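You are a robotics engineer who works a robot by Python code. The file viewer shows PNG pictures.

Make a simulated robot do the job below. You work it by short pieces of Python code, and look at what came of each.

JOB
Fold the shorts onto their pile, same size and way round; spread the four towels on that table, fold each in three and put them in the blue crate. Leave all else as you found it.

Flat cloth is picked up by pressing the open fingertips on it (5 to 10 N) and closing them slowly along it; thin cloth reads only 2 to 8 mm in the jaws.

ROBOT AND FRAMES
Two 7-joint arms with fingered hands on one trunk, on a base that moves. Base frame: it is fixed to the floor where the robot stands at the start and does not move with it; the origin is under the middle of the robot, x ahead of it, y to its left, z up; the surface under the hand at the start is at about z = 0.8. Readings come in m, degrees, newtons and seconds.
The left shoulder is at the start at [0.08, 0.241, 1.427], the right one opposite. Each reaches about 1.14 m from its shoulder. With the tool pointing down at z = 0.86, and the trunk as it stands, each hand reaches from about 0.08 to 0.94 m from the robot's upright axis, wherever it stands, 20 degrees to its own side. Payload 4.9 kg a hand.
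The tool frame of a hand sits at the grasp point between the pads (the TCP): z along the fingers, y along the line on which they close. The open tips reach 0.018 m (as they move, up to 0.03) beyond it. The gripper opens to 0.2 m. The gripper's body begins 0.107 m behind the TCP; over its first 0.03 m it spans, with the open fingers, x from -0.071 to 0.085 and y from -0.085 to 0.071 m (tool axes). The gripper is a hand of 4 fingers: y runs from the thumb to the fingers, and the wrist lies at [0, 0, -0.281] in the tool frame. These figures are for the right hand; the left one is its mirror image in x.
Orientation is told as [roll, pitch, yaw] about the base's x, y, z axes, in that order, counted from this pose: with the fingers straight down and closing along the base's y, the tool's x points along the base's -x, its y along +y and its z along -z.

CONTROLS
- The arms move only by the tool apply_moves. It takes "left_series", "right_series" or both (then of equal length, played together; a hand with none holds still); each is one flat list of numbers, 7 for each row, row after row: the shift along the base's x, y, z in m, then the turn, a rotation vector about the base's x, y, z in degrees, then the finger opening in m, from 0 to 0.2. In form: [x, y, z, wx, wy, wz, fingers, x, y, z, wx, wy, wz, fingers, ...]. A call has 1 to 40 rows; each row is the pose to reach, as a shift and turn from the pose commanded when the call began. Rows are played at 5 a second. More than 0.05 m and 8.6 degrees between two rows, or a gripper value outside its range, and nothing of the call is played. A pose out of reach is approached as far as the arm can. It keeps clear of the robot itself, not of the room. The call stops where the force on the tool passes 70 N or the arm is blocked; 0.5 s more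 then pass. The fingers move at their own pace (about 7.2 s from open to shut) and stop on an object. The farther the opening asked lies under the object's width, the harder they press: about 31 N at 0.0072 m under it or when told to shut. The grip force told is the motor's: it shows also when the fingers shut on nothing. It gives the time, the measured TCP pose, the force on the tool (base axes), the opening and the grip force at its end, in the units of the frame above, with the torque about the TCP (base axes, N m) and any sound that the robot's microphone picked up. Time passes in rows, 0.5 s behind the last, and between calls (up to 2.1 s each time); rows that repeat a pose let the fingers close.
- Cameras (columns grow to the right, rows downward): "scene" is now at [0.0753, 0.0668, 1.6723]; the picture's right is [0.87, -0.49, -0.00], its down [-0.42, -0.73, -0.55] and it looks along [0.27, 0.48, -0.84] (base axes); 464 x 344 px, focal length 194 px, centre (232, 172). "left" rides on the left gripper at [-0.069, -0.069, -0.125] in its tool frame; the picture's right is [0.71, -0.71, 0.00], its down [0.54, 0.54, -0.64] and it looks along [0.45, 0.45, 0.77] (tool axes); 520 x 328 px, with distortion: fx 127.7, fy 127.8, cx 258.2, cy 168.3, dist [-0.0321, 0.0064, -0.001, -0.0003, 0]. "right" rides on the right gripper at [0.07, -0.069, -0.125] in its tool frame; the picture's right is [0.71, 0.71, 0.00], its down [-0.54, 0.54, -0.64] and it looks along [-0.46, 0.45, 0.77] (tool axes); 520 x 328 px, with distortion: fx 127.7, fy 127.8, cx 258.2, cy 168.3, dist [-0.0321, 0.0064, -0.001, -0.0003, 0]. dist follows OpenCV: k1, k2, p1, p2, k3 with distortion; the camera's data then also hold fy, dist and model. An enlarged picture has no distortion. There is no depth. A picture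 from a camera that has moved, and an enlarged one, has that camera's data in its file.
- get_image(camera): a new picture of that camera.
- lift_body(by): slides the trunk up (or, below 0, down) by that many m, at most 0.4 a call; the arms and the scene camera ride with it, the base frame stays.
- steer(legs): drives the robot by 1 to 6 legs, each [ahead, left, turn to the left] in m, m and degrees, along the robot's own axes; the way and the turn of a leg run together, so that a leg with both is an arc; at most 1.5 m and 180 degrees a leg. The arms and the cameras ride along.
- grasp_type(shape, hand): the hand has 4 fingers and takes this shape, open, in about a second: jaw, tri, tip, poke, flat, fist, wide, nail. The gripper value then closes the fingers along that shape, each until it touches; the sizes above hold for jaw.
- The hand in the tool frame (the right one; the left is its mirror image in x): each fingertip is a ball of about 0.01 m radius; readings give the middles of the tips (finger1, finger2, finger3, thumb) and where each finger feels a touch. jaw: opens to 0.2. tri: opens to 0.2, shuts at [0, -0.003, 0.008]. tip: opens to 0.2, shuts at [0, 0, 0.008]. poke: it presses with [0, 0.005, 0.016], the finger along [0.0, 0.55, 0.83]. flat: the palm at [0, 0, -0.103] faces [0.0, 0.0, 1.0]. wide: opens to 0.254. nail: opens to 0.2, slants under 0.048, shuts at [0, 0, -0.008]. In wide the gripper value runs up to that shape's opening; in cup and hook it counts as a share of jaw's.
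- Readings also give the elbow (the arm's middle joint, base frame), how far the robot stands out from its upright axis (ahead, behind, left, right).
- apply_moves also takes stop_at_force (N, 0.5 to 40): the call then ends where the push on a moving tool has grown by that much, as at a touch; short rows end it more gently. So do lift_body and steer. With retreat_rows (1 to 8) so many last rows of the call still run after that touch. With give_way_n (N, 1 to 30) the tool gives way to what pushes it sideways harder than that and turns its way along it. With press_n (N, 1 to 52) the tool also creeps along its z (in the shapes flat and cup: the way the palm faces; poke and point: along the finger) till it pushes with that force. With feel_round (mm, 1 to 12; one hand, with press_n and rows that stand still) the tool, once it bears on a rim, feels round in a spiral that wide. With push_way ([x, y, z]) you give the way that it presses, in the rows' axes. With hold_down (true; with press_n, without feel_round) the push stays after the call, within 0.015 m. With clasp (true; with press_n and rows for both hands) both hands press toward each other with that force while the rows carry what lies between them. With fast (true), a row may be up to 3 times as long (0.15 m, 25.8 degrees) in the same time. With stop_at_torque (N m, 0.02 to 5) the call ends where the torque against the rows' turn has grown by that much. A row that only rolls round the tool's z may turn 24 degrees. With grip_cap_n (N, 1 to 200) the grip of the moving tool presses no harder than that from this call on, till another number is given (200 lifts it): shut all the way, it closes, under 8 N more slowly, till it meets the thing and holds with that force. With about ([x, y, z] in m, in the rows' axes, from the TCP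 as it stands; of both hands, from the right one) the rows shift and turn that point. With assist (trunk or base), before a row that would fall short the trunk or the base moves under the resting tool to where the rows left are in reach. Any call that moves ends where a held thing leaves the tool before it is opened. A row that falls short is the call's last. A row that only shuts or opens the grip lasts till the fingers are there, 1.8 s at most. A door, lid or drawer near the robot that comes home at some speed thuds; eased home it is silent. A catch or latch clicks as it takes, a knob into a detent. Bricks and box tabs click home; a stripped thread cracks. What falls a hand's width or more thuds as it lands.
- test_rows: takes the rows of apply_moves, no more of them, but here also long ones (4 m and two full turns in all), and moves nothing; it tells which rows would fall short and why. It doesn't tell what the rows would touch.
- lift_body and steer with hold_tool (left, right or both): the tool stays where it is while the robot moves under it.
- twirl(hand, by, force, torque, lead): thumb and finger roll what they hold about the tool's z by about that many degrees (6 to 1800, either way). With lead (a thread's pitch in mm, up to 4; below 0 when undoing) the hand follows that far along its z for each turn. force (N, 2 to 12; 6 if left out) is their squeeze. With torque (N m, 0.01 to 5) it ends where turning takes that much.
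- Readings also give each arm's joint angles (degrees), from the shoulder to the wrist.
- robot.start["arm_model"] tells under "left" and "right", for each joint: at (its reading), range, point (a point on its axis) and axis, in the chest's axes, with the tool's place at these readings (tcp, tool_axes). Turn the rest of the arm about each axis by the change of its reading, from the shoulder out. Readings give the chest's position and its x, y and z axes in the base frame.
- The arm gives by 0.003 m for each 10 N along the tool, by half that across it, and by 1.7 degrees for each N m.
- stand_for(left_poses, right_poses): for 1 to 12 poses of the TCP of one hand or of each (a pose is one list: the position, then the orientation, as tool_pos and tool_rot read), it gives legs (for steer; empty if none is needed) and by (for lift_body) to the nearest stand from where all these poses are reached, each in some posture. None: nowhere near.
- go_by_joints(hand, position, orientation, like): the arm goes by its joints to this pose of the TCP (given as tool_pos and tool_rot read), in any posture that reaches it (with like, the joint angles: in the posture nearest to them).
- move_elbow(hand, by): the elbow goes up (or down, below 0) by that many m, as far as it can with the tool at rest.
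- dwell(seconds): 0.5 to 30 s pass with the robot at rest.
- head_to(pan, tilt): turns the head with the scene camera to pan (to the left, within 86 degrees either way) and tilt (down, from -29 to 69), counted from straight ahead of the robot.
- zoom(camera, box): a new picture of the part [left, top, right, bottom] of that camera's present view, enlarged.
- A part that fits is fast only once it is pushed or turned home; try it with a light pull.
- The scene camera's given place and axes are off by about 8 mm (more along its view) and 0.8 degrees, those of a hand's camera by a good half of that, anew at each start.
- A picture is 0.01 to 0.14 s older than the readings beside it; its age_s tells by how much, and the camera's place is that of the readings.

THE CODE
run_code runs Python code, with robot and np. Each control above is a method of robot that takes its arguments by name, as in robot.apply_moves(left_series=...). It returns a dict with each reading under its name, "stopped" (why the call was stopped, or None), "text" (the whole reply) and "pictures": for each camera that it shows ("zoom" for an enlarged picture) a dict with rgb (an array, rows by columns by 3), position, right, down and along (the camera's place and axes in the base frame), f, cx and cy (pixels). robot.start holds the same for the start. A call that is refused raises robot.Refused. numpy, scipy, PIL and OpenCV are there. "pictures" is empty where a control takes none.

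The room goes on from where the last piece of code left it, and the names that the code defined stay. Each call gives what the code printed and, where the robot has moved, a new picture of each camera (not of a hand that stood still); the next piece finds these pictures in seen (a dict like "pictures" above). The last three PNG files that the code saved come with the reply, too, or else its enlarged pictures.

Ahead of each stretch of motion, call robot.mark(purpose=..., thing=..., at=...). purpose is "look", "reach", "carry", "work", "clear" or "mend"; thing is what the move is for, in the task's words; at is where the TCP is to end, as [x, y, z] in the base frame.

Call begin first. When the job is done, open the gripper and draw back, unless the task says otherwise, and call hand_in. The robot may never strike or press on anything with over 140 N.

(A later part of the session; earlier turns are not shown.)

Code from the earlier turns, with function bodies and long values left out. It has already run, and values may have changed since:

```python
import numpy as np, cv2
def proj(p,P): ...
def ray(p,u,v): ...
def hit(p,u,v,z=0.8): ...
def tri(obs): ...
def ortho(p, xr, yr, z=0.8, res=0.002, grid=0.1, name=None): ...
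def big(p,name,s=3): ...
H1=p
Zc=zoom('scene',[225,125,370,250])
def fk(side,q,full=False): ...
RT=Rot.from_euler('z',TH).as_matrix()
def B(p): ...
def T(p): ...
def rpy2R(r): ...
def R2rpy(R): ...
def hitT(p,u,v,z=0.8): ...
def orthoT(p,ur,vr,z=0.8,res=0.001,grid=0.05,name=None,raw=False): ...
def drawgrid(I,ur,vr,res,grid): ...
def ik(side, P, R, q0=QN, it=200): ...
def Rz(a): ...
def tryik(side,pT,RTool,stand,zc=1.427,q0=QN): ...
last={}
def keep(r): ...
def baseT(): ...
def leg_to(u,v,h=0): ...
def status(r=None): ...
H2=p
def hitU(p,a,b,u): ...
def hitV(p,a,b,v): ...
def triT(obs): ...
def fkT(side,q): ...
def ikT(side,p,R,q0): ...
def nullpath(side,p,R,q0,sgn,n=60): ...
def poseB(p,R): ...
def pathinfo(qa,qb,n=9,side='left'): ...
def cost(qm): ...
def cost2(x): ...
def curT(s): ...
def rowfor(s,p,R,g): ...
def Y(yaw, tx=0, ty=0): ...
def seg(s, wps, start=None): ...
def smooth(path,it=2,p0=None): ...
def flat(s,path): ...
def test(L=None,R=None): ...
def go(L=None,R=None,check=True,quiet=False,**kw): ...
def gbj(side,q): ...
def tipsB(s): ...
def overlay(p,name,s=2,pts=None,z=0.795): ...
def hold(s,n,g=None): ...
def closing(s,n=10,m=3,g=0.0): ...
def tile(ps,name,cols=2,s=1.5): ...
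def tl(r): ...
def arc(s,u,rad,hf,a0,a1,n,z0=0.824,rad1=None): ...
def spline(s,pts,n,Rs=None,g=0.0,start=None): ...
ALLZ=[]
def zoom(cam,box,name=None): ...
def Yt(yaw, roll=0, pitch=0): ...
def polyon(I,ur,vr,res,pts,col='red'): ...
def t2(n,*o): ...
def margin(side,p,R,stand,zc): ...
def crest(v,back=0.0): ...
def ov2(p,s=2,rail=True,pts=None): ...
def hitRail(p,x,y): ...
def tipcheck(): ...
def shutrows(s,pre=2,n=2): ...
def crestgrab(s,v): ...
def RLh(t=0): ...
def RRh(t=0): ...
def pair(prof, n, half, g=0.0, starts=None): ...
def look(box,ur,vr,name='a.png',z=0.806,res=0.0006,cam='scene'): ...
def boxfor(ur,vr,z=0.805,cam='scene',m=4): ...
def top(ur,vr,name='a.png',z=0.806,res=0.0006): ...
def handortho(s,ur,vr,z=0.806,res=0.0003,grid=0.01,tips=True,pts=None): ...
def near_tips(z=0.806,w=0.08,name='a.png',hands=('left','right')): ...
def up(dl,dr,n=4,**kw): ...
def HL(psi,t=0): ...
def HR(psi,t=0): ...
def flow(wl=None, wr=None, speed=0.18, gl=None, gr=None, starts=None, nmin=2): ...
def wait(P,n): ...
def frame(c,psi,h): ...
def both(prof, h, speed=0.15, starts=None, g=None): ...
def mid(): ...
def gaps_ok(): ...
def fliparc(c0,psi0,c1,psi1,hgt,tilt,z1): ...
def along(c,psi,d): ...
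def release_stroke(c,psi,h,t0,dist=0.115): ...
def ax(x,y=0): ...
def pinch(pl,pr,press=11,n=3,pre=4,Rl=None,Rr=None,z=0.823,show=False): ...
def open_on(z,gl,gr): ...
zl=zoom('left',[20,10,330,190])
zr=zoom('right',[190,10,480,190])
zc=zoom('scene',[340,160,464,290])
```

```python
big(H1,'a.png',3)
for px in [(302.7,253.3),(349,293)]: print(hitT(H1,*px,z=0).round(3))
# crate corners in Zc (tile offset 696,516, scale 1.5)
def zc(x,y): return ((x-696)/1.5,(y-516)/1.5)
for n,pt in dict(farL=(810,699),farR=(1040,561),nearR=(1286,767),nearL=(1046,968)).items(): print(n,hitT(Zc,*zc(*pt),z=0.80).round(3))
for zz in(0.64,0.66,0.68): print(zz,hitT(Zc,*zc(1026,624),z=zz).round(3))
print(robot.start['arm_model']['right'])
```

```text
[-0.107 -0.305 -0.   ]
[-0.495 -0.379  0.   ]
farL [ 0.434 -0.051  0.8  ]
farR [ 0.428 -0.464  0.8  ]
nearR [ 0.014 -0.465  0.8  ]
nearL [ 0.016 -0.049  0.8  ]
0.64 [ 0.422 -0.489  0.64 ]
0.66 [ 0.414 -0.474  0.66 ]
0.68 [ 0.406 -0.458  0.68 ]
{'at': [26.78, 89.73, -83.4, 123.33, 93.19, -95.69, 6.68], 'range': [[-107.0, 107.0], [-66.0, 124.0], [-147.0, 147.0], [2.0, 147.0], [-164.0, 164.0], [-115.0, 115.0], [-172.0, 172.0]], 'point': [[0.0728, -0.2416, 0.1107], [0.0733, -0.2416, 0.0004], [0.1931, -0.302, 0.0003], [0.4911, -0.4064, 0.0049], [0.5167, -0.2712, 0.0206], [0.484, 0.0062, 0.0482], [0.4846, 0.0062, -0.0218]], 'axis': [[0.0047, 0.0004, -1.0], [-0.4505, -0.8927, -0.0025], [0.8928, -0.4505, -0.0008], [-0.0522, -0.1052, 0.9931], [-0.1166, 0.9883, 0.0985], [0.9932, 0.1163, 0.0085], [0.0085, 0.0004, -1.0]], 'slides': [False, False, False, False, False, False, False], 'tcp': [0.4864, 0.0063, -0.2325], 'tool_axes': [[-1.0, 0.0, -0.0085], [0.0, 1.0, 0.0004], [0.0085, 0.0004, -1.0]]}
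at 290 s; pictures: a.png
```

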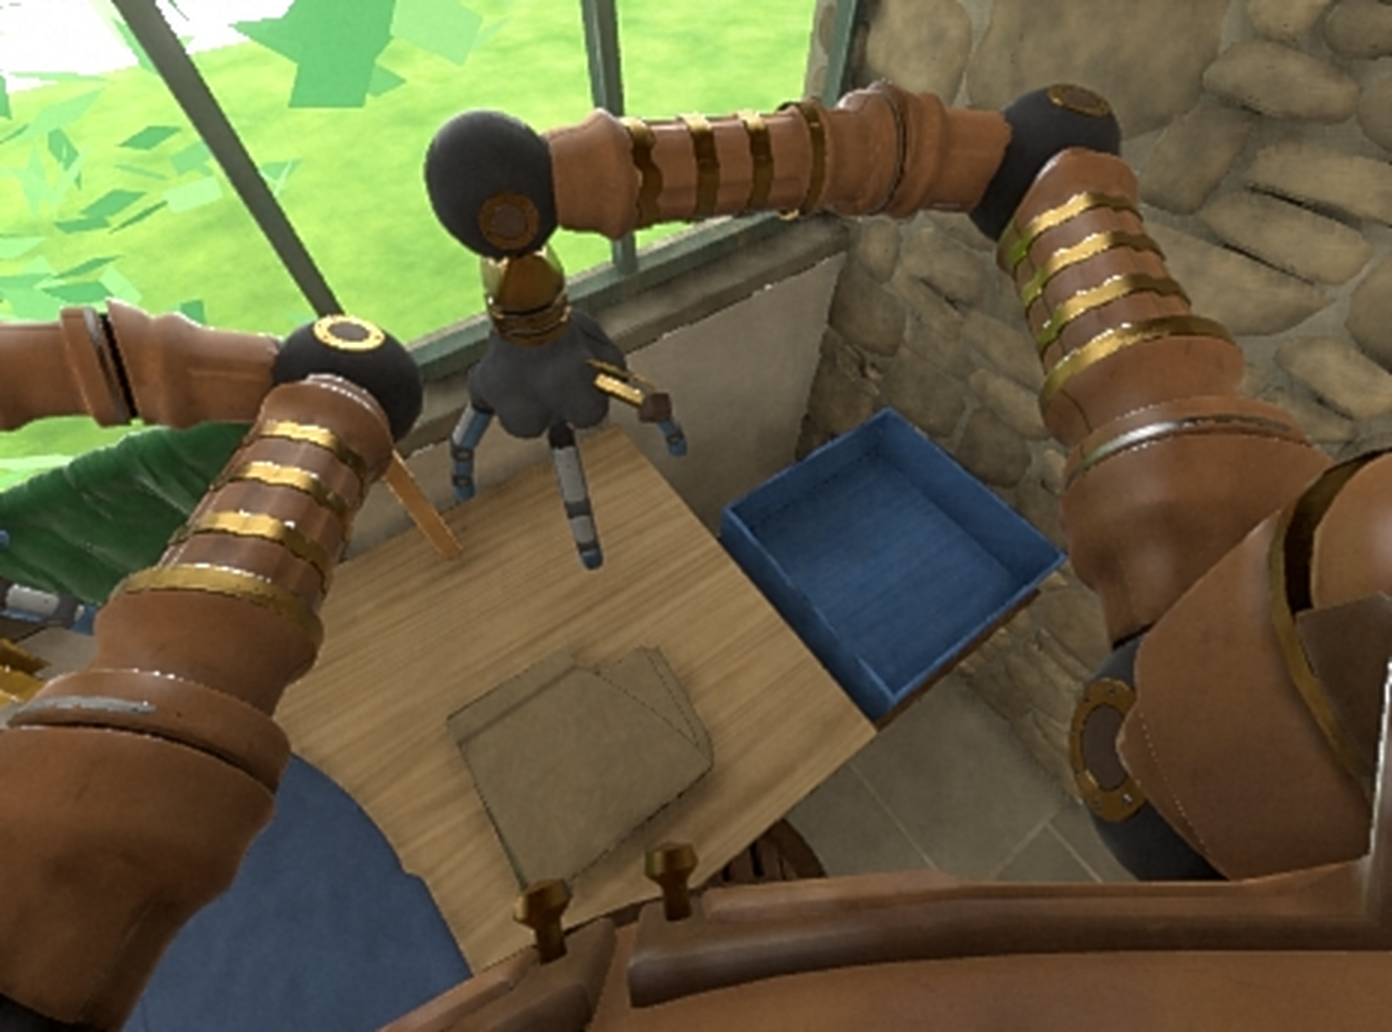

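```python
for px in [(968/3,690/3),(1060/3,782/3)]: print(hitT(H1,*px,z=0).round(3))
sp=robot.start['pictures']['scene']
cur=robot.get_image(camera='scene')['pictures']['scene']
big(cur,'a.png',3)
```

```text
[-0.077 -0.582  0.   ]
[-0.38  -0.589  0.   ]
at 290 s; pictures: a.png
```

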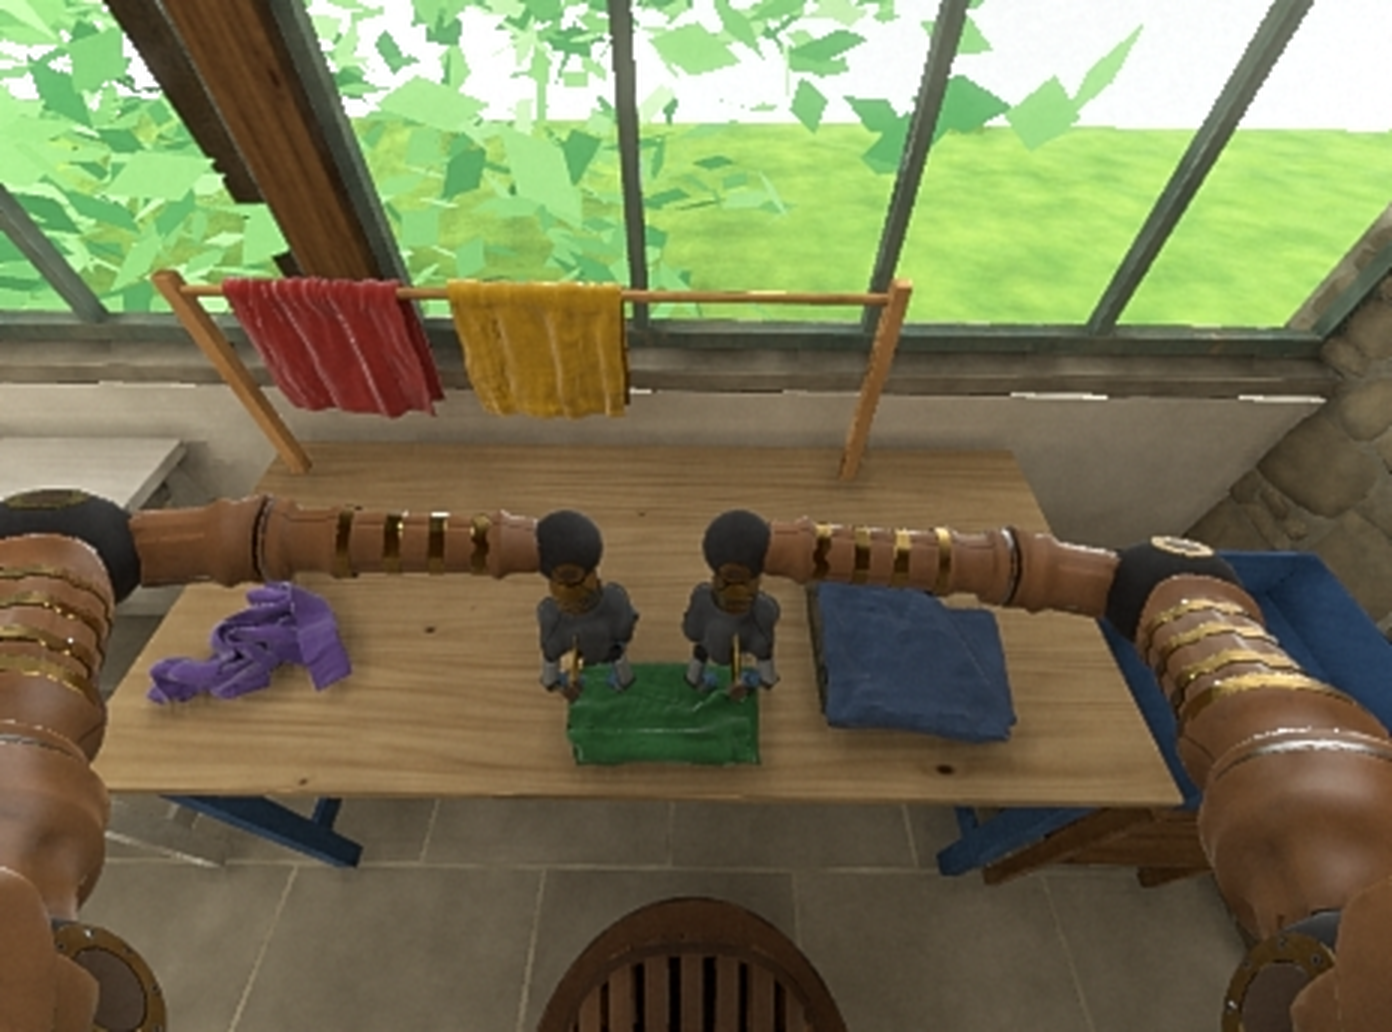

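```python
for px in [(940,872),(985,882),(1140,883),(355,868)]: print(hitT(cur,px[0]/3,px[1]/3,z=0).round(3))
def simpath(side,stand,zc,poses,q0):
    Rs=Rz(stand[2]); o=np.array([stand[0],stand[1],zc]); q=np.array(q0,float); out=[]
    for p,R in poses:
        P=Rs.T@(np.array(p)-o)-np.array([0.005,0,0]); q,e,pts=ik(side,P,Rs.T@R,q)
        out.append((q.round(0).astype(int).tolist(),round(e,3),(o+Rs@pts[3]).round(2).tolist()))
    return out
for stand in[(-0.32,0.18,-22),(-0.33,0.2,-25),(-0.33,0.15,-15),(-0.34,0.12,-10),(-0.32,0.25,-28)]:
    print(stand)
    for s,dv,H in(('left',0.1,HL),('right',-0.1,HR)):
        o=simpath(s,stand,1.425,[((0.17,-0.1+dv,0.97),H(stand[2]/2)),((0.17,-0.257+dv,0.9),H(0)),((0.18,-0.257+dv,0.78),H(0)),((0.25,-0.257+dv,0.685),H(0))],last[s+'_joint angles'])
        print('  ',s,o[1],o[3])
```

```text
[0.026 0.074 0.   ]
[ 0.006 -0.031  0.   ]
[ 0.007 -0.412 -0.   ]
[0.022 1.532 0.   ]
(-0.32, 0.18, -22)
   left ([10, 68, -99, 89, 68, -82, 60], np.float64(0.0), [0.23, 0.25, 1.26]) ([-1, 56, -100, 51, 68, -62, 38], np.float64(0.0), [0.16, 0.2, 1.17])
   right ([56, 74, -107, 97, 72, -76, -21], np.float64(0.0), [-0.21, -0.48, 1.29]) ([36, 58, -107, 56, 70, -60, -37], np.float64(0.0), [-0.11, -0.37, 1.18])
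(-0.33, 0.2, -25)
   left ([11, 69, -99, 88, 69, -81, 60], np.float64(0.0), [0.23, 0.25, 1.26]) ([0, 56, -100, 48, 69, -62, 37], np.float64(0.0), [0.16, 0.19, 1.17])
   right ([51, 74, -105, 92, 73, -76, -25], np.float64(0.0), [-0.22, -0.45, 1.29]) ([28, 58, -103, 46, 73, -60, -43], np.float64(0.0), [-0.11, -0.33, 1.18])
(-0.33, 0.15, -15)
   left ([5, 68, -98, 88, 69, -81, 56], np.float64(0.0), [0.2, 0.25, 1.26]) ([-7, 56, -99, 47, 69, -62, 32], np.float64(0.0), [0.13, 0.18, 1.17])
   right ([64, 75, -109, 103, 71, -76, -16], np.float64(0.0), [-0.2, -0.52, 1.3]) ([46, 59, -111, 64, 67, -60, -30], np.float64(0.0), [-0.1, -0.41, 1.18])
(-0.34, 0.12, -10)
   left ([3, 69, -98, 87, 69, -81, 53], np.float64(0.0), [0.18, 0.25, 1.26]) ([-11, 56, -98, 45, 70, -62, 28], np.float64(0.0), [0.11, 0.17, 1.17])
   right ([69, 75, -111, 107, 69, -75, -11], np.float64(0.0), [-0.19, -0.54, 1.3]) ([52, 59, -113, 69, 66, -61, -25], np.float64(0.0), [-0.1, -0.44, 1.18])
(-0.32, 0.25, -28)
   left ([8, 69, -97, 82, 70, -81, 60], np.float64(0.0), [0.23, 0.25, 1.26]) ([-6, 56, -96, 40, 71, -61, 35], np.float64(0.0), [0.14, 0.19, 1.18])
   right ([49, 74, -104, 86, 75, -76, -32], np.float64(0.0), [-0.23, -0.4, 1.29]) ([22, 58, -99, 34, 78, -59, -54], np.float64(0.0), [-0.09, -0.26, 1.18])
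at 290 s; pictures: none, as the robot has not moved
```

```python
robot.mark(purpose='reach',thing='green towel',at=B([0.155,0.738,0.828]).tolist())
L,R=flow([((0.158,0.836,0.85),HL(0))],[((0.154,0.639,0.85),HR(0))],speed=0.12,gl=0.062,gr=0.062)
L=L+seg('left',[(2,(0.158,0.837,0.831),None,0.062)],start=L[-1]); R=R+seg('right',[(2,(0.154,0.639,0.831),None,0.062)],start=R[-1])
go(L,R,quiet=True)
def pressshut(press=12,pre=4,hands=('left','right')):
    l='left' in hands; r_='right' in hands
    go(hold('left',pre) if l else None,hold('right',pre) if r_ else None,press_n=press,quiet=True)
    print('pressed',[(T(last[s+'_tool_pos']).round(4),last[s+'_force']) for s in hands])
    go(shutrows('left',0,1) if l else None,shutrows('right',0,1) if r_ else None,quiet=True)
    for k in range(3):
        if all(last[s+'_grasp_force']>25 for s in hands): break
        go(hold('left',2) if l else None,hold('right',2) if r_ else None,quiet=True)
    status()
pressshut(13)
if gaps_ok():
    m,ps,h=mid(); print(m,ps,h)
    robot.mark(purpose='carry',thing='green towel',at=B([0.14,0.738,0.885]).tolist())
    L,R=both([(0.145,0.738,0.885,0,0)],h-0.001,speed=0.1)
    go(L,R)
    zl=zoom('left',[20,10,330,200]); zr=zoom('right',[190,10,480,200])
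    tile([zl,zr],'a.png',cols=1,s=2)
```

```text
pressed [(array([0.158 , 0.8369, 0.8277]), [-0.6, -0.3, 8.7]), (array([0.1537, 0.639 , 0.8292]), [0.8, 3.1, 10.6])]
t 296.5 stopped None base [-0.347  0.678  0.4  ] chest z 1.4242
left [0.1574 0.8358 0.8258] [   0.4   -0.2 -135. ] F [-0.7 -5.1  2.5] gap 0.035 gf 30.8 q [47, 71, -122, 115, 58, -71, 33] el [0.04 1.21 1.26]
right [0.1538 0.6408 0.8276] [  0.4   0.4 -45.2] F [2.9 6.4 6.3] gap 0.0333 gf 30.8 q [38, 59, -112, 111, 53, -83, 37] el [0.06 0.24 1.18]
[0.15560257 0.73826004 0.8267    ] -1.0829399551918508 0.09751743433868637
t 298.0 stopped None base [-0.347  0.678  0.4  ] chest z 1.4238
left [0.1453 0.8344 0.8839] [ 2.000e-01  1.000e-01 -1.351e+02] F [ 0.2 -6.1 -0.5] gap 0.035 gf 31.2 q [48, 75, -118, 122, 61, -75, 36] el [0.04 1.22 1.29]
right [0.1448 0.6412 0.8826] [ -0.1  -0.2 -44.7] F [ 0.5  4.9 -0.5] gap 0.033 gf 31.4 q [38, 62, -108, 117, 56, -88, 40] el [0.07 0.23 1.2 ]
at 298 s; pictures: scene, right, left, a.png
```

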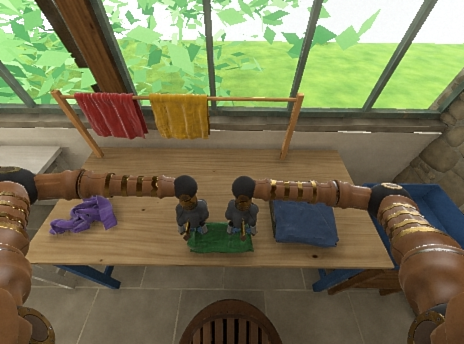

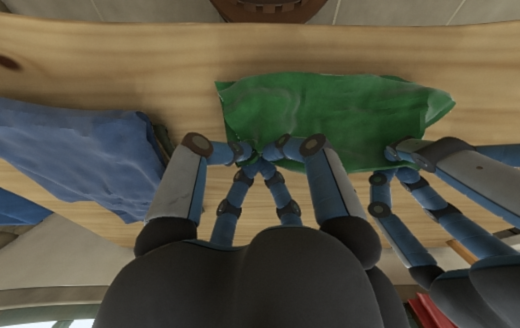

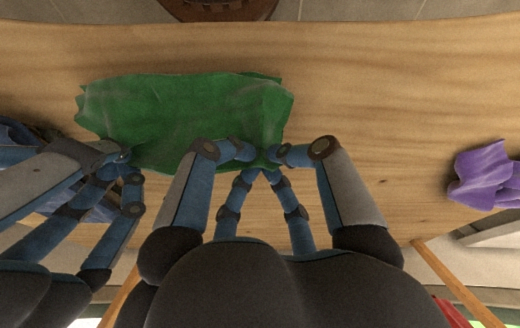

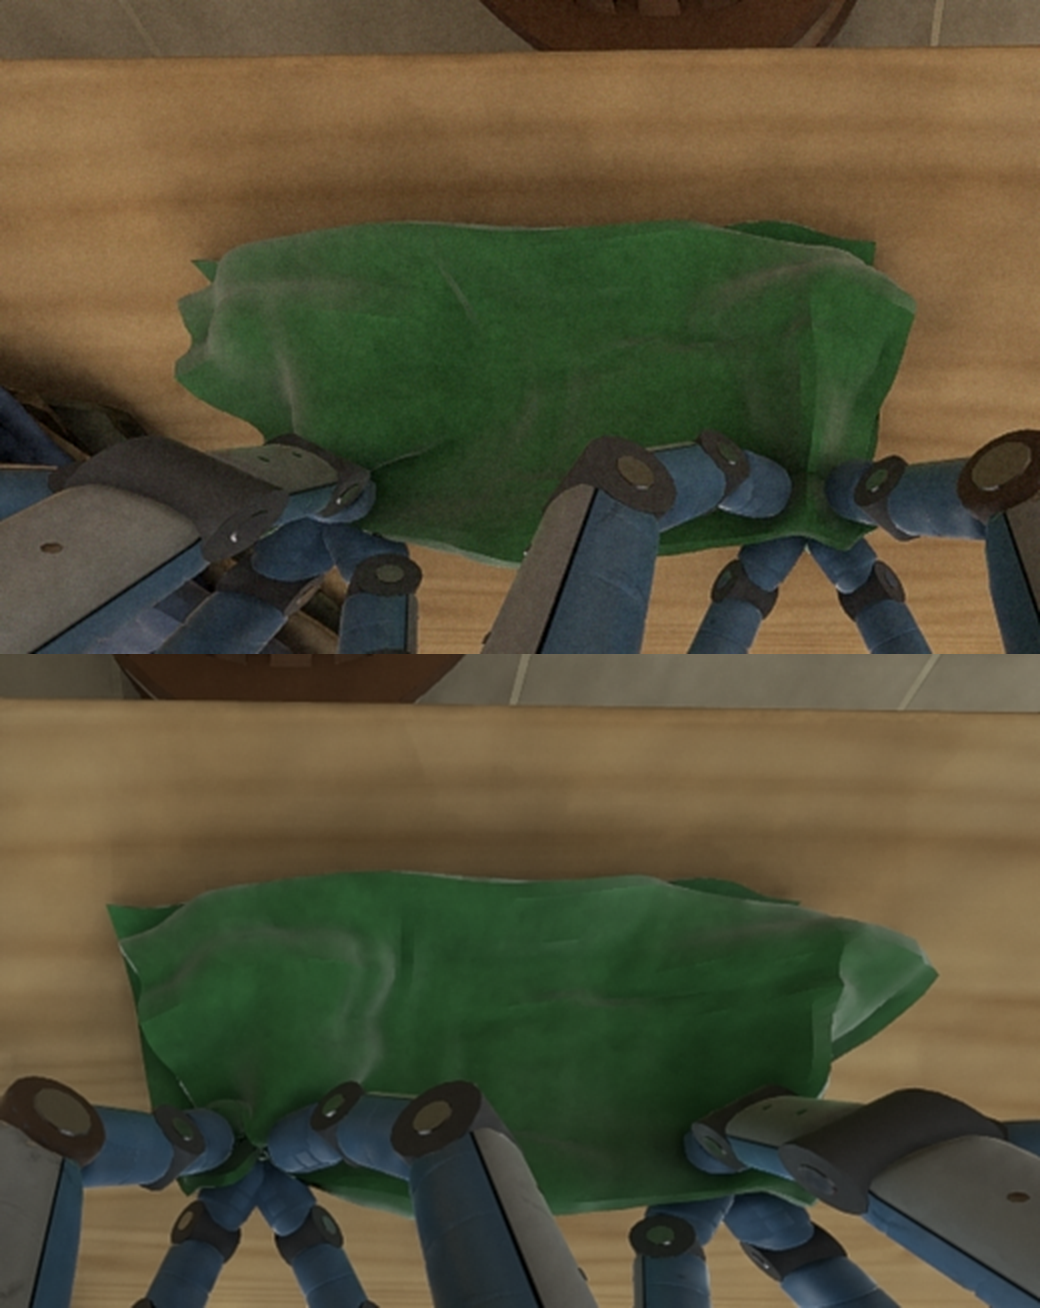

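```python
robot.mark(purpose='carry',thing='green towel',at=B([0.2,0.69,1.0]).tolist())
L,R=both([(0.15,0.735,0.93,0,0),(0.2,0.69,1.0,0,0)],0.0945,speed=0.18)
go(L,R)
z=zoom('scene',[160,150,300,260]); big(z,'b.png',2)
zl=zoom('left',[20,10,330,200]); zr=zoom('right',[190,10,480,200])
tile([zl,zr],'a.png',cols=1,s=2)
```

```text
t 299.7 stopped None base [-0.347  0.678  0.4  ] chest z 1.4236
left [0.2008 0.7849 1.0004] [  -0.5    0.  -135.1] F [-1.4 -3.5 -0.7] gap 0.035 gf 30.8 q [40, 82, -104, 120, 76, -82, 36] el [0.09 1.18 1.35]
right [0.2003 0.5935 1.0003] [ -0.1   0.  -44.8] F [-0.2  7.   0.5] gap 0.0328 gf 31.2 q [41, 70, -97, 120, 69, -94, 34] el [0.08 0.2  1.27]
at 301 s; pictures: scene, right, left, b.png, a.png
```

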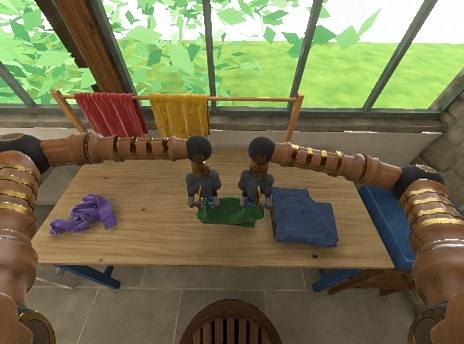

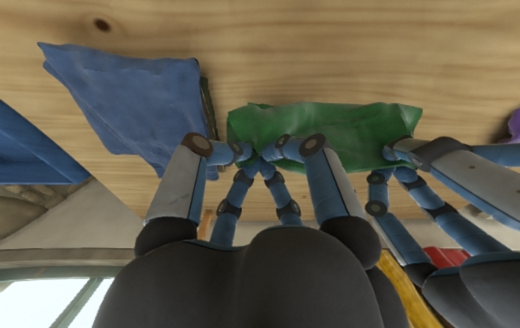

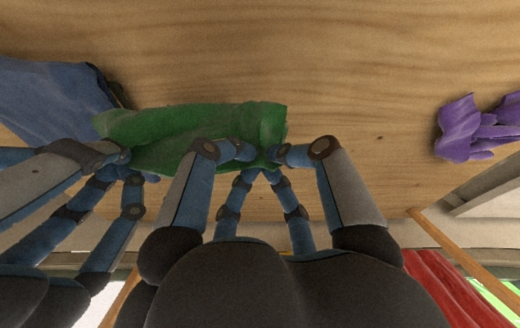

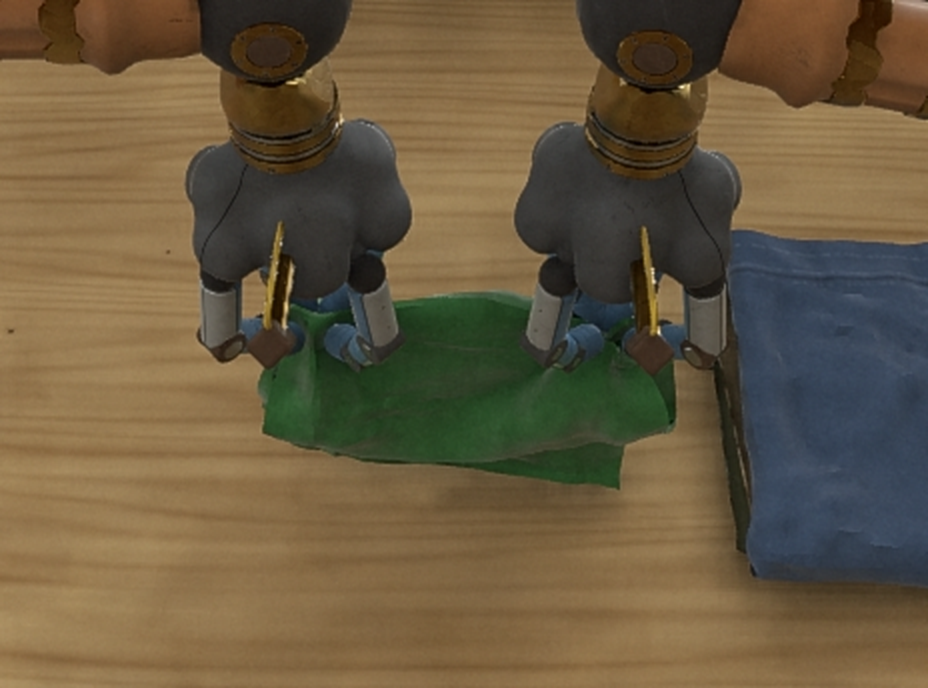

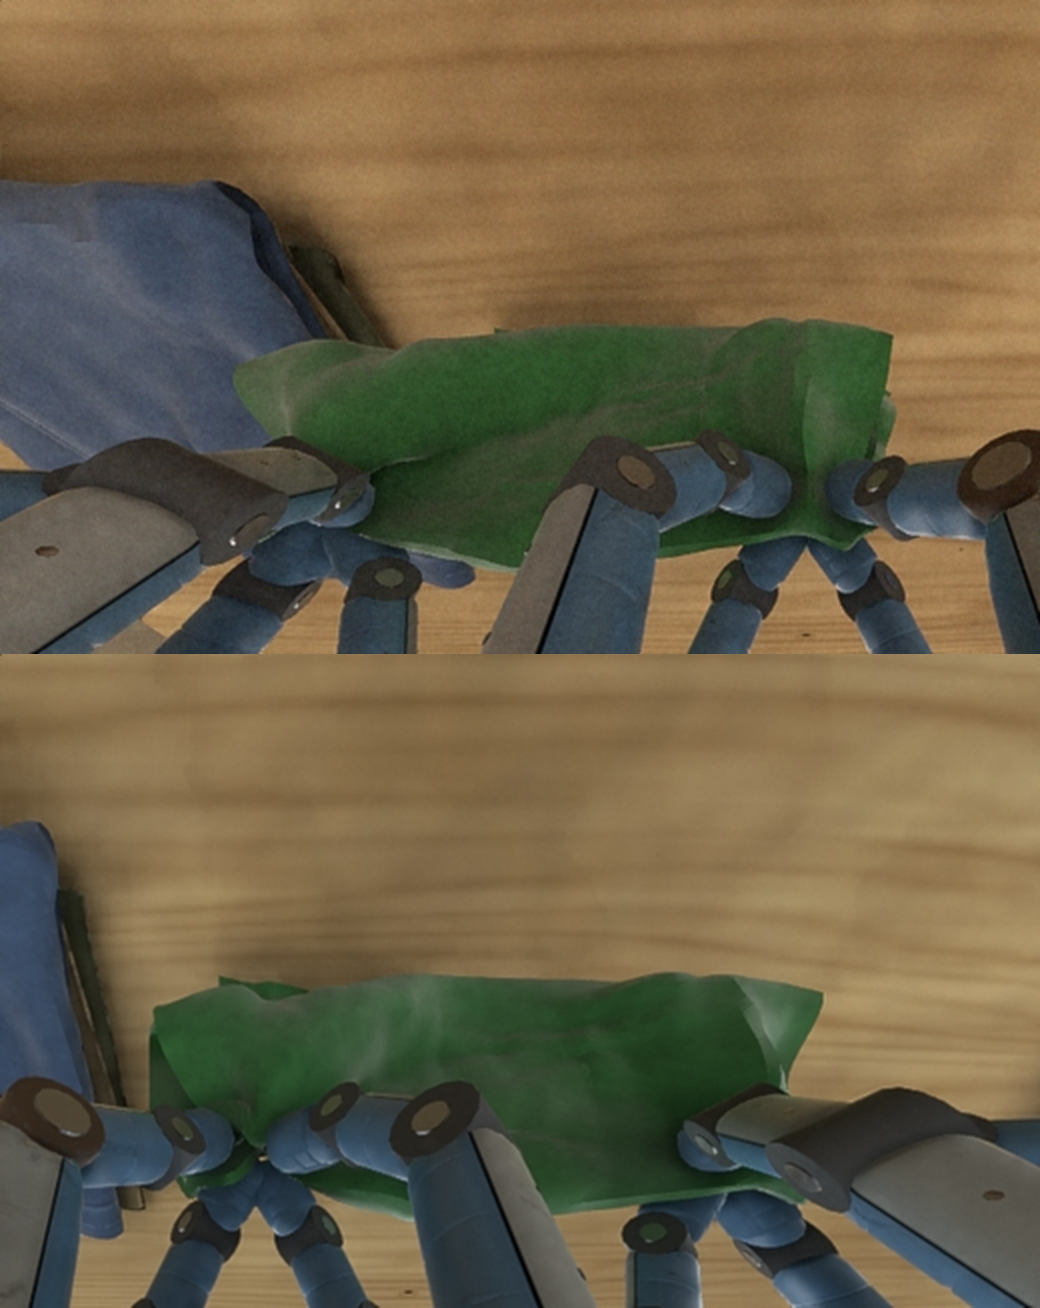

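```python
print('A right',triT([(z,310,244),(zl,248,165),(zr,110,161)]))
print('BC right',triT([(z,337,214),(zl,117,188),(zr,77,177)]))
print('BC left',triT([(z,131,216),(zl,446,168),(zr,411,170)]))
```

```text
A right (array([0.1742, 0.5693, 0.7897]), array([0.0079, 0.0068, 0.0011]))
BC right (array([0.1533, 0.5514, 0.9414]), array([0.0106, 0.0102, 0.0012]))
BC left (array([0.1468, 0.8265, 0.9345]), array([0.0065, 0.0039, 0.0032]))
at 301 s; pictures: none, as the robot has not moved
```

```python
z2_=zoom('scene',[220,185,280,230]); zl2=zoom('left',[130,70,230,133]); zr2=zoom('right',[215,75,315,138])
tile([z2_,zl2,zr2],'a.png',cols=2,s=1.5)
for p,a,b in[(z,310,244),(zl,248,165),(zr,110,161)]:
    print([hitT(p,a,b,z=zz).round(3).tolist() for zz in(0.81,0.85,0.89)])
```

```text
[[0.157, 0.575, 0.81], [0.14, 0.58, 0.85], [0.122, 0.585, 0.89]]
[[0.176, 0.578, 0.81], [0.167, 0.604, 0.85], [0.158, 0.63, 0.89]]
[[0.171, 0.57, 0.81], [0.162, 0.573, 0.85], [0.153, 0.576, 0.89]]
at 302 s; pictures: a.png
```

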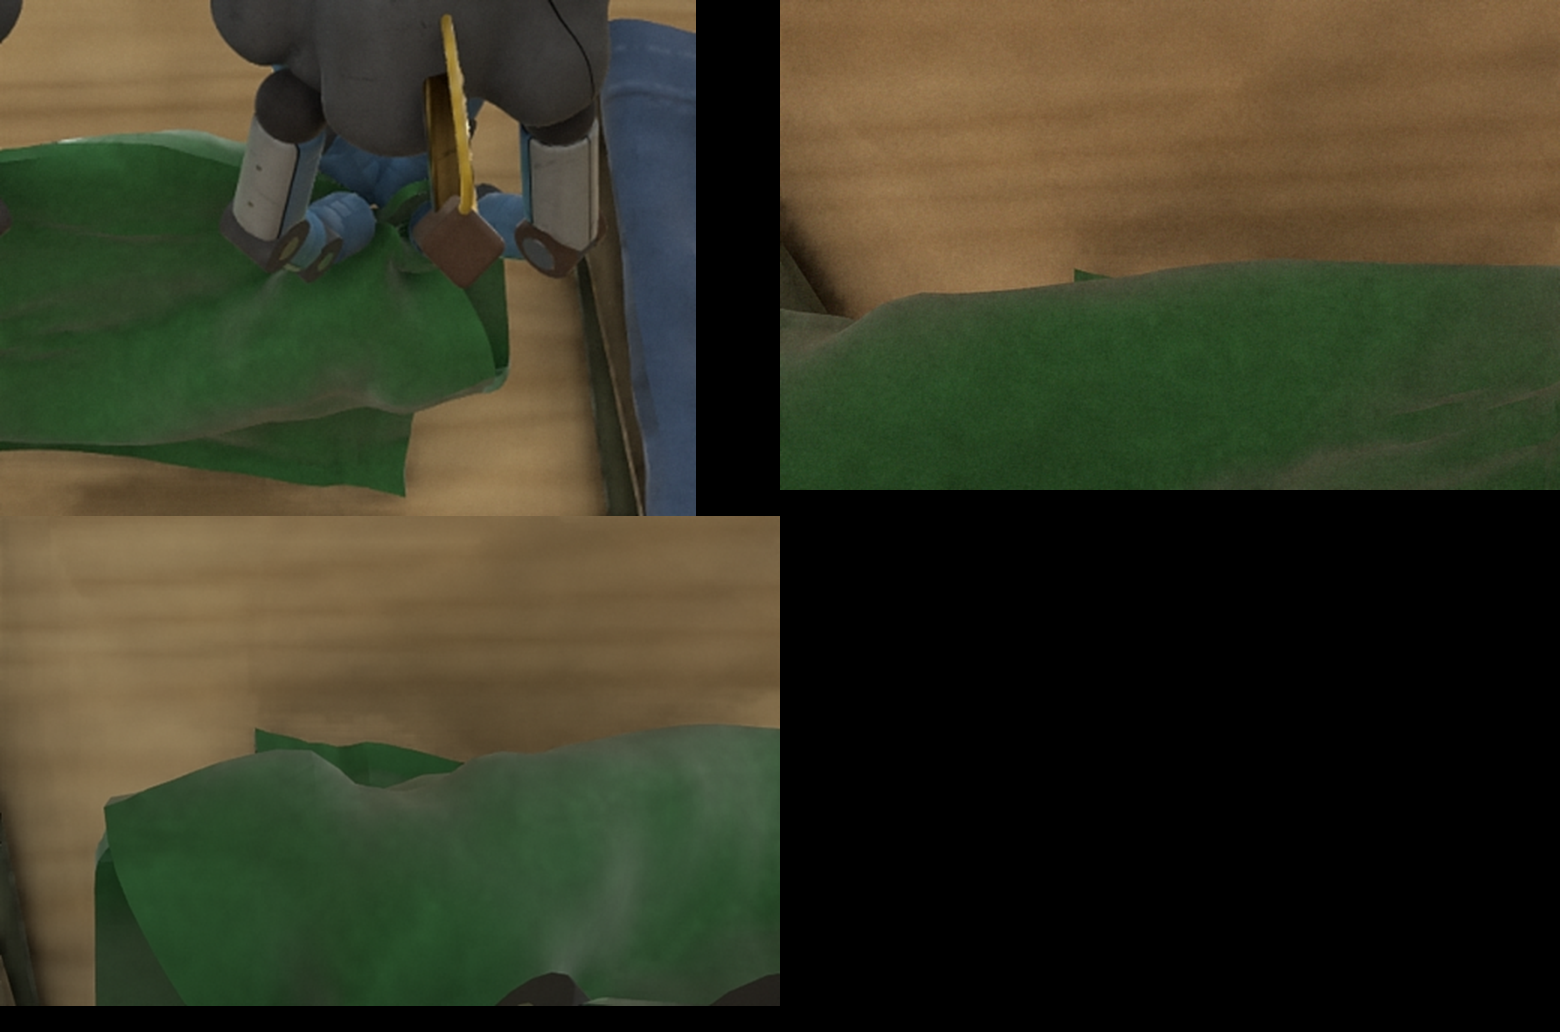

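```python
robot.mark(purpose='carry',thing='green towel',at=B([0.22,0.0,1.09]).tolist())
L,R=both([(0.245,0.68,1.09,0,0)],0.0935,speed=0.18)
go(L,R,quiet=True)
z=zoom('scene',[160,140,300,250]); big(z,'b.png',2)
leg=leg_to(-0.335,0.24,-26); print(leg)
status(robot.steer(legs=[leg]))
z2_=robot.get_image(camera='scene')['pictures']['scene']; big(z2_,'a.png',3)
```

```text
[0.10941757388020712, -0.428510336668454, -26.4]
t 307.3 stopped None base [ -0.329   0.241 -25.   ] chest z 1.4226
left [0.2441 0.0715 1.0895] [ 0.000e+00  1.000e-01 -1.605e+02] F [-1.2 -1.  -0.7] gap 0.0344 gf 30.9 q [38, 88, -95, 116, 85, -87, 32] el [0.29 0.49 1.4 ]
right [ 0.1627 -0.0981  1.0892] [ -0.1  -0.1 -70.9] F [ 1.3  3.9 -1.1] gap 0.0328 gf 30.6 q [39, 76, -87, 116, 79, -99, 32] el [-0.13 -0.39  1.32]
at 308 s; pictures: scene, right, left, b.png, a.png
```

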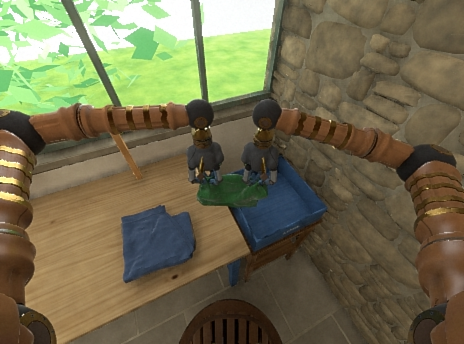

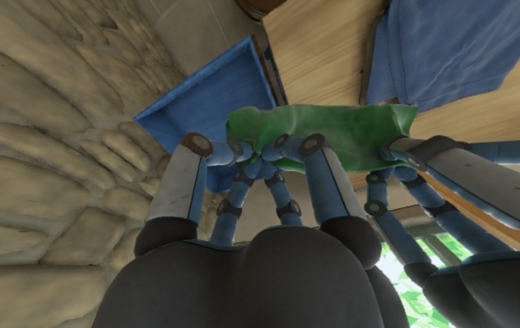

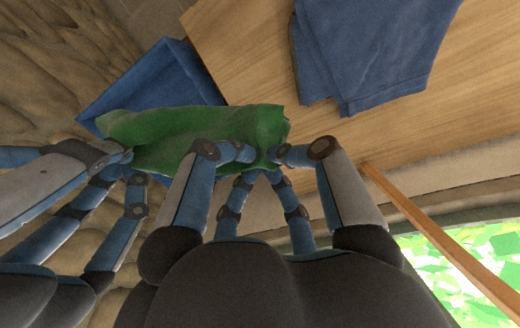

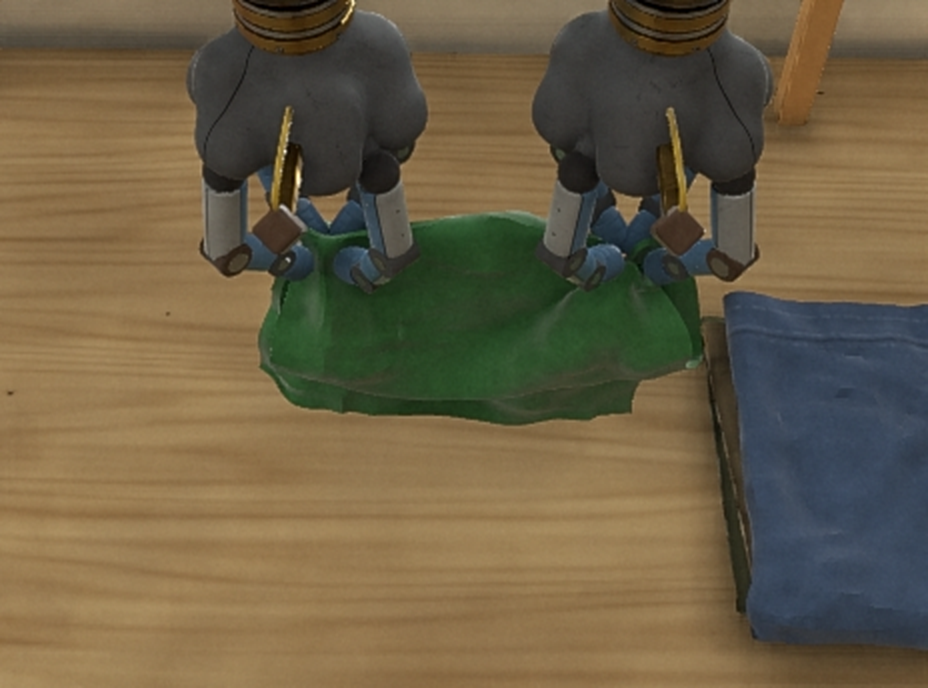

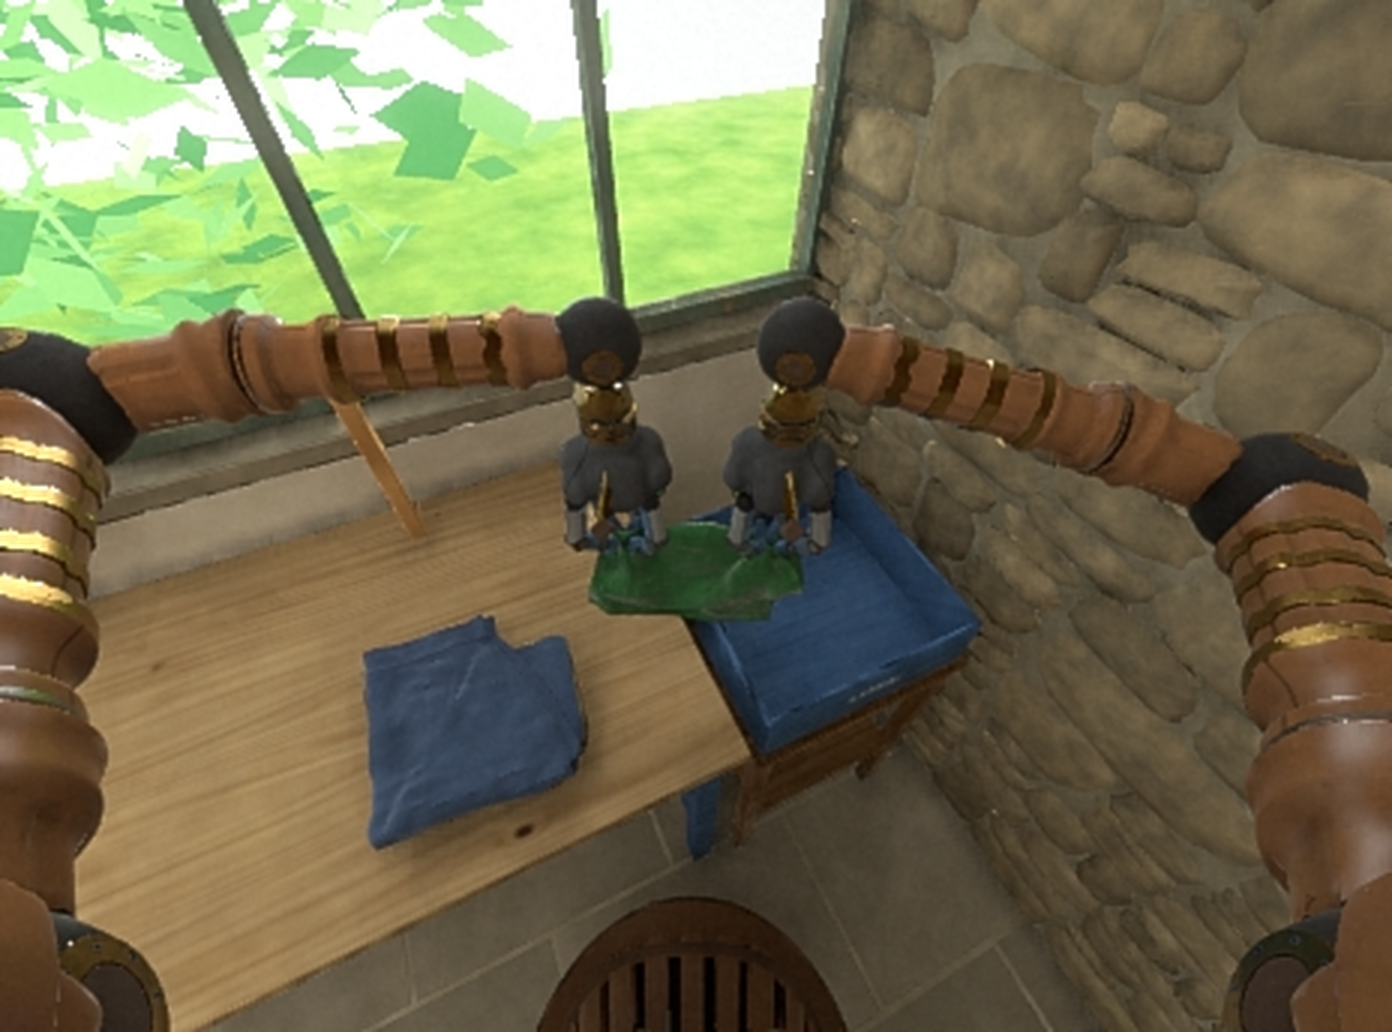

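```python
CS=zoom('scene',[225,145,345,260]); CL=zoom('left',[50,15,240,160]); CRr=zoom('right',[115,20,305,160])
big(CS,'a.png',2); big(CL,'b.png',2); big(CRr,'c.png',2)
```

```text
at 308 s; pictures: a.png, b.png, c.png
```

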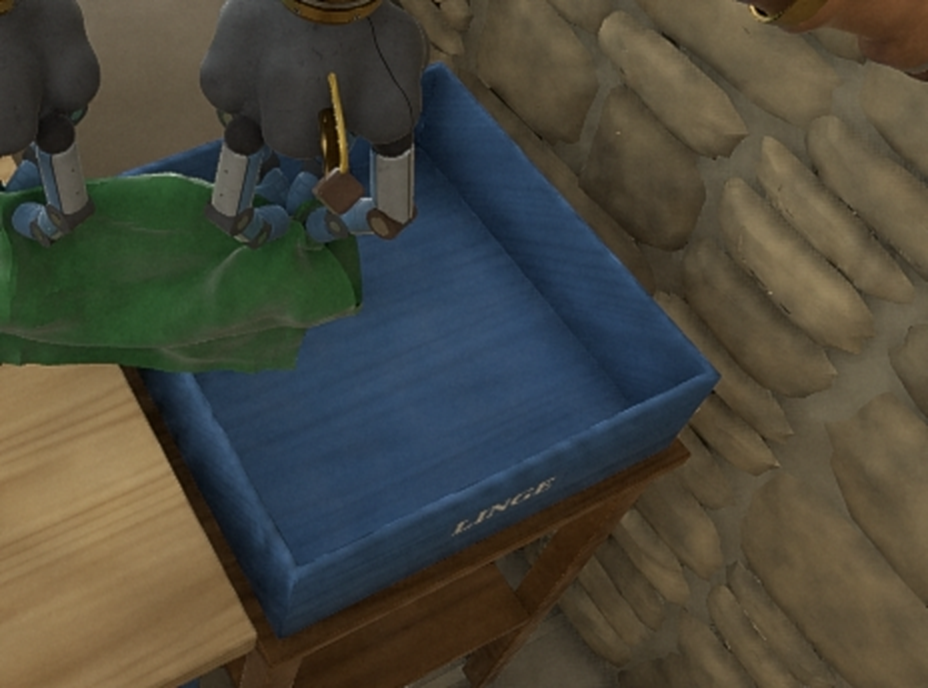

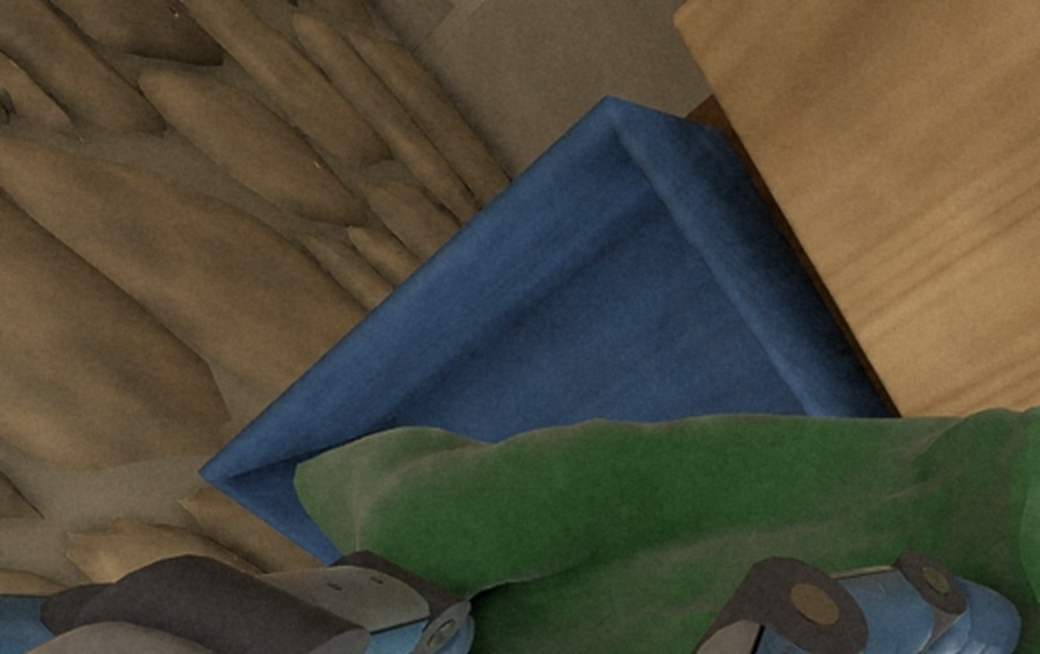

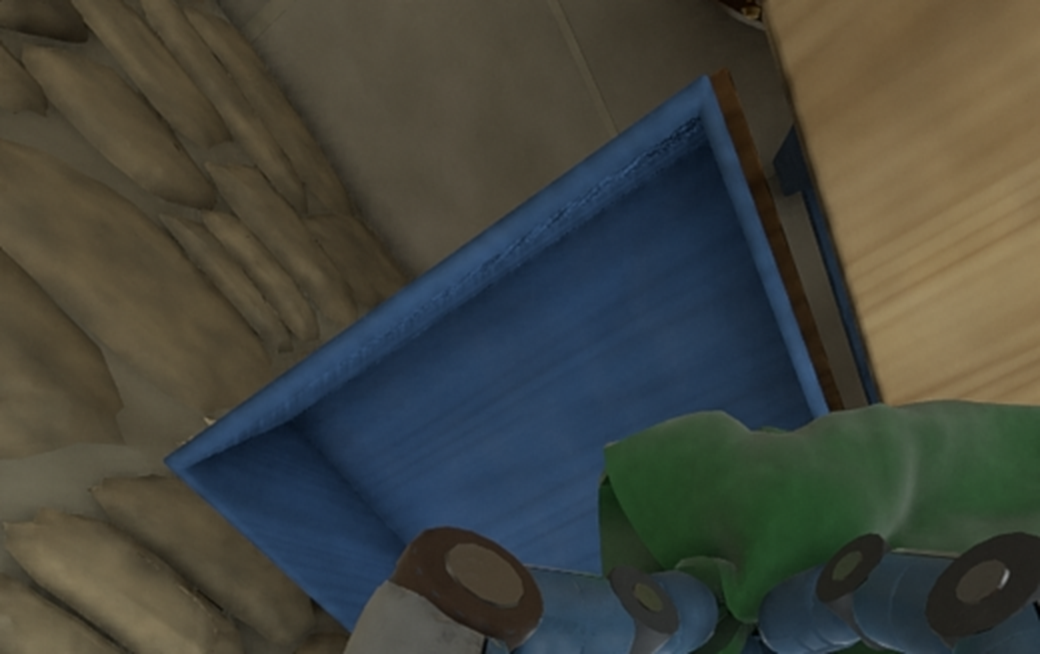

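```python
print('nearL rim',triT([(CL,608/2,96/2),(CRr,707/2,75/2)]),triT([(CL,608/2,96/2),(CRr,707/2,75/2),(CS,291/2,578/2)]))
print('nearR rim',triT([(CL,198/2,473/2),(CRr,164/2,461/2)]),triT([(CL,198/2,473/2),(CRr,164/2,461/2),(CS,720/2,378/2)]))
print('table corner',hitT(CL,676/2,14/2,z=0.802).round(3),hitT(CS,254/2,640/2,z=0.802).round(3))
print('farR rim',hitT(CS,441/2,62/2,z=0.80).round(3))
# floor: inner near-right corner in right cam, inner near-left in left cam, outer bottom near-left
for zz in(0.65,0.66,0.67,0.68,0.69,0.70):
    print(zz,hitT(CRr,296/2,418/2,z=zz).round(3),hitT(CL,668/2,192/2,z=zz).round(3),hitT(CL,724/2,130/2,z=zz).round(3),hitT(CS,281/2,640/2,z=zz).round(3),hitT(CS,678/2,440/2,z=zz).round(3))
```

```text
nearL rim (array([ 0.023 , -0.0505,  0.8169]), array([0.0015, 0.0015])) (array([ 0.0215, -0.0487,  0.8101]), array([0.0049, 0.0014, 0.006 ]))
nearR rim (array([ 0.0216, -0.4732,  0.8117]), array([0.0038, 0.0038])) (array([ 0.0203, -0.4604,  0.816 ]), array([0.0089, 0.0041, 0.0113]))
table corner [ 0.015 -0.005  0.802] [-0.005  0.002  0.802]
farR rim [ 0.433 -0.461  0.8  ]
0.65 [ 0.025 -0.49   0.65 ] [ 0.023 -0.124  0.65 ] [ 0.016 -0.061  0.65 ] [ 0.022 -0.051  0.65 ] [ 0.023 -0.487  0.65 ]
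0.66 [ 0.026 -0.482  0.66 ] [ 0.025 -0.119  0.66 ] [ 0.019 -0.057  0.66 ] [ 0.02  -0.049  0.66 ] [ 0.02  -0.481  0.66 ]
0.67 [ 0.027 -0.474  0.67 ] [ 0.028 -0.115  0.67 ] [ 0.021 -0.054  0.67 ] [ 0.017 -0.046  0.67 ] [ 0.018 -0.474  0.67 ]
0.68 [ 0.028 -0.466  0.68 ] [ 0.03  -0.111  0.68 ] [ 0.024 -0.051  0.68 ] [ 0.015 -0.044  0.68 ] [ 0.016 -0.468  0.68 ]
0.69 [ 0.029 -0.459  0.69 ] [ 0.032 -0.107  0.69 ] [ 0.026 -0.048  0.69 ] [ 0.013 -0.042  0.69 ] [ 0.013 -0.461  0.69 ]
0.7 [ 0.03  -0.451  0.7  ] [ 0.035 -0.102  0.7  ] [ 0.029 -0.045  0.7  ] [ 0.01  -0.039  0.7  ] [ 0.011 -0.455  0.7  ]
at 308 s; pictures: none, as the robot has not moved
```

```python
def simrows(side,rows):
    q=np.array(last[side+'_joint angles'],float); out=[]
    for p,R,g in rows:
        q,e,pts=ikT(side,p,R,q); P,Rt,pt=fkT(side,q); out.append((q.copy(),e,pt[3]))
    return out
m,ps,h=mid(); print(m,ps,h)
prof=[(0.215,-0.13,1.075,-13,0),(0.195,-0.245,1.035,-1,0),(0.16,-0.252,0.925,0,0),(0.215,-0.252,0.835,0,0),(0.24,-0.252,0.775,0,0),(0.272,-0.252,0.742,0,0)]
L,R=both(prof,0.0935,speed=0.16)
o=simrows('right',R); print(len(R),[x[2].round(2).tolist() for x in o[::3]]); print(o[-1][0].round(0),max(x[1] for x in o))
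o=simrows('left',L); print([x[2].round(2).tolist() for x in o[::3]]); print(o[-1][0].round(0),max(x[1] for x in o))
print(test(L,R))
wall=robot.get_image(camera='scene')['pictures']['scene']
for px in [(915,755),(1040,925)]: print(hitT(wall,px[0]/3,px[1]/3,z=0).round(3))
```

```text
[ 0.20338618 -0.01329002  1.08935   ] -25.649659928897503 0.09403665508725842
20 [[-0.14, -0.39, 1.32], [-0.17, -0.41, 1.33], [-0.2, -0.42, 1.33], [-0.22, -0.42, 1.31], [-0.24, -0.41, 1.26], [-0.18, -0.38, 1.23], [-0.12, -0.32, 1.2]]
[ 30.  60. -96.  49.  70. -67. -45.] 0.0002222584631277785
[[0.29, 0.47, 1.4], [0.29, 0.39, 1.39], [0.27, 0.29, 1.37], [0.25, 0.25, 1.34], [0.23, 0.24, 1.29], [0.21, 0.23, 1.26], [0.18, 0.2, 1.22]]
[  -4.   63. -101.   45.   77.  -64.   35.] 0.0002315241107307752
True
[-0.003 -0.588  0.   ]
[-0.442 -0.605  0.   ]
at 308 s; pictures: scene
```

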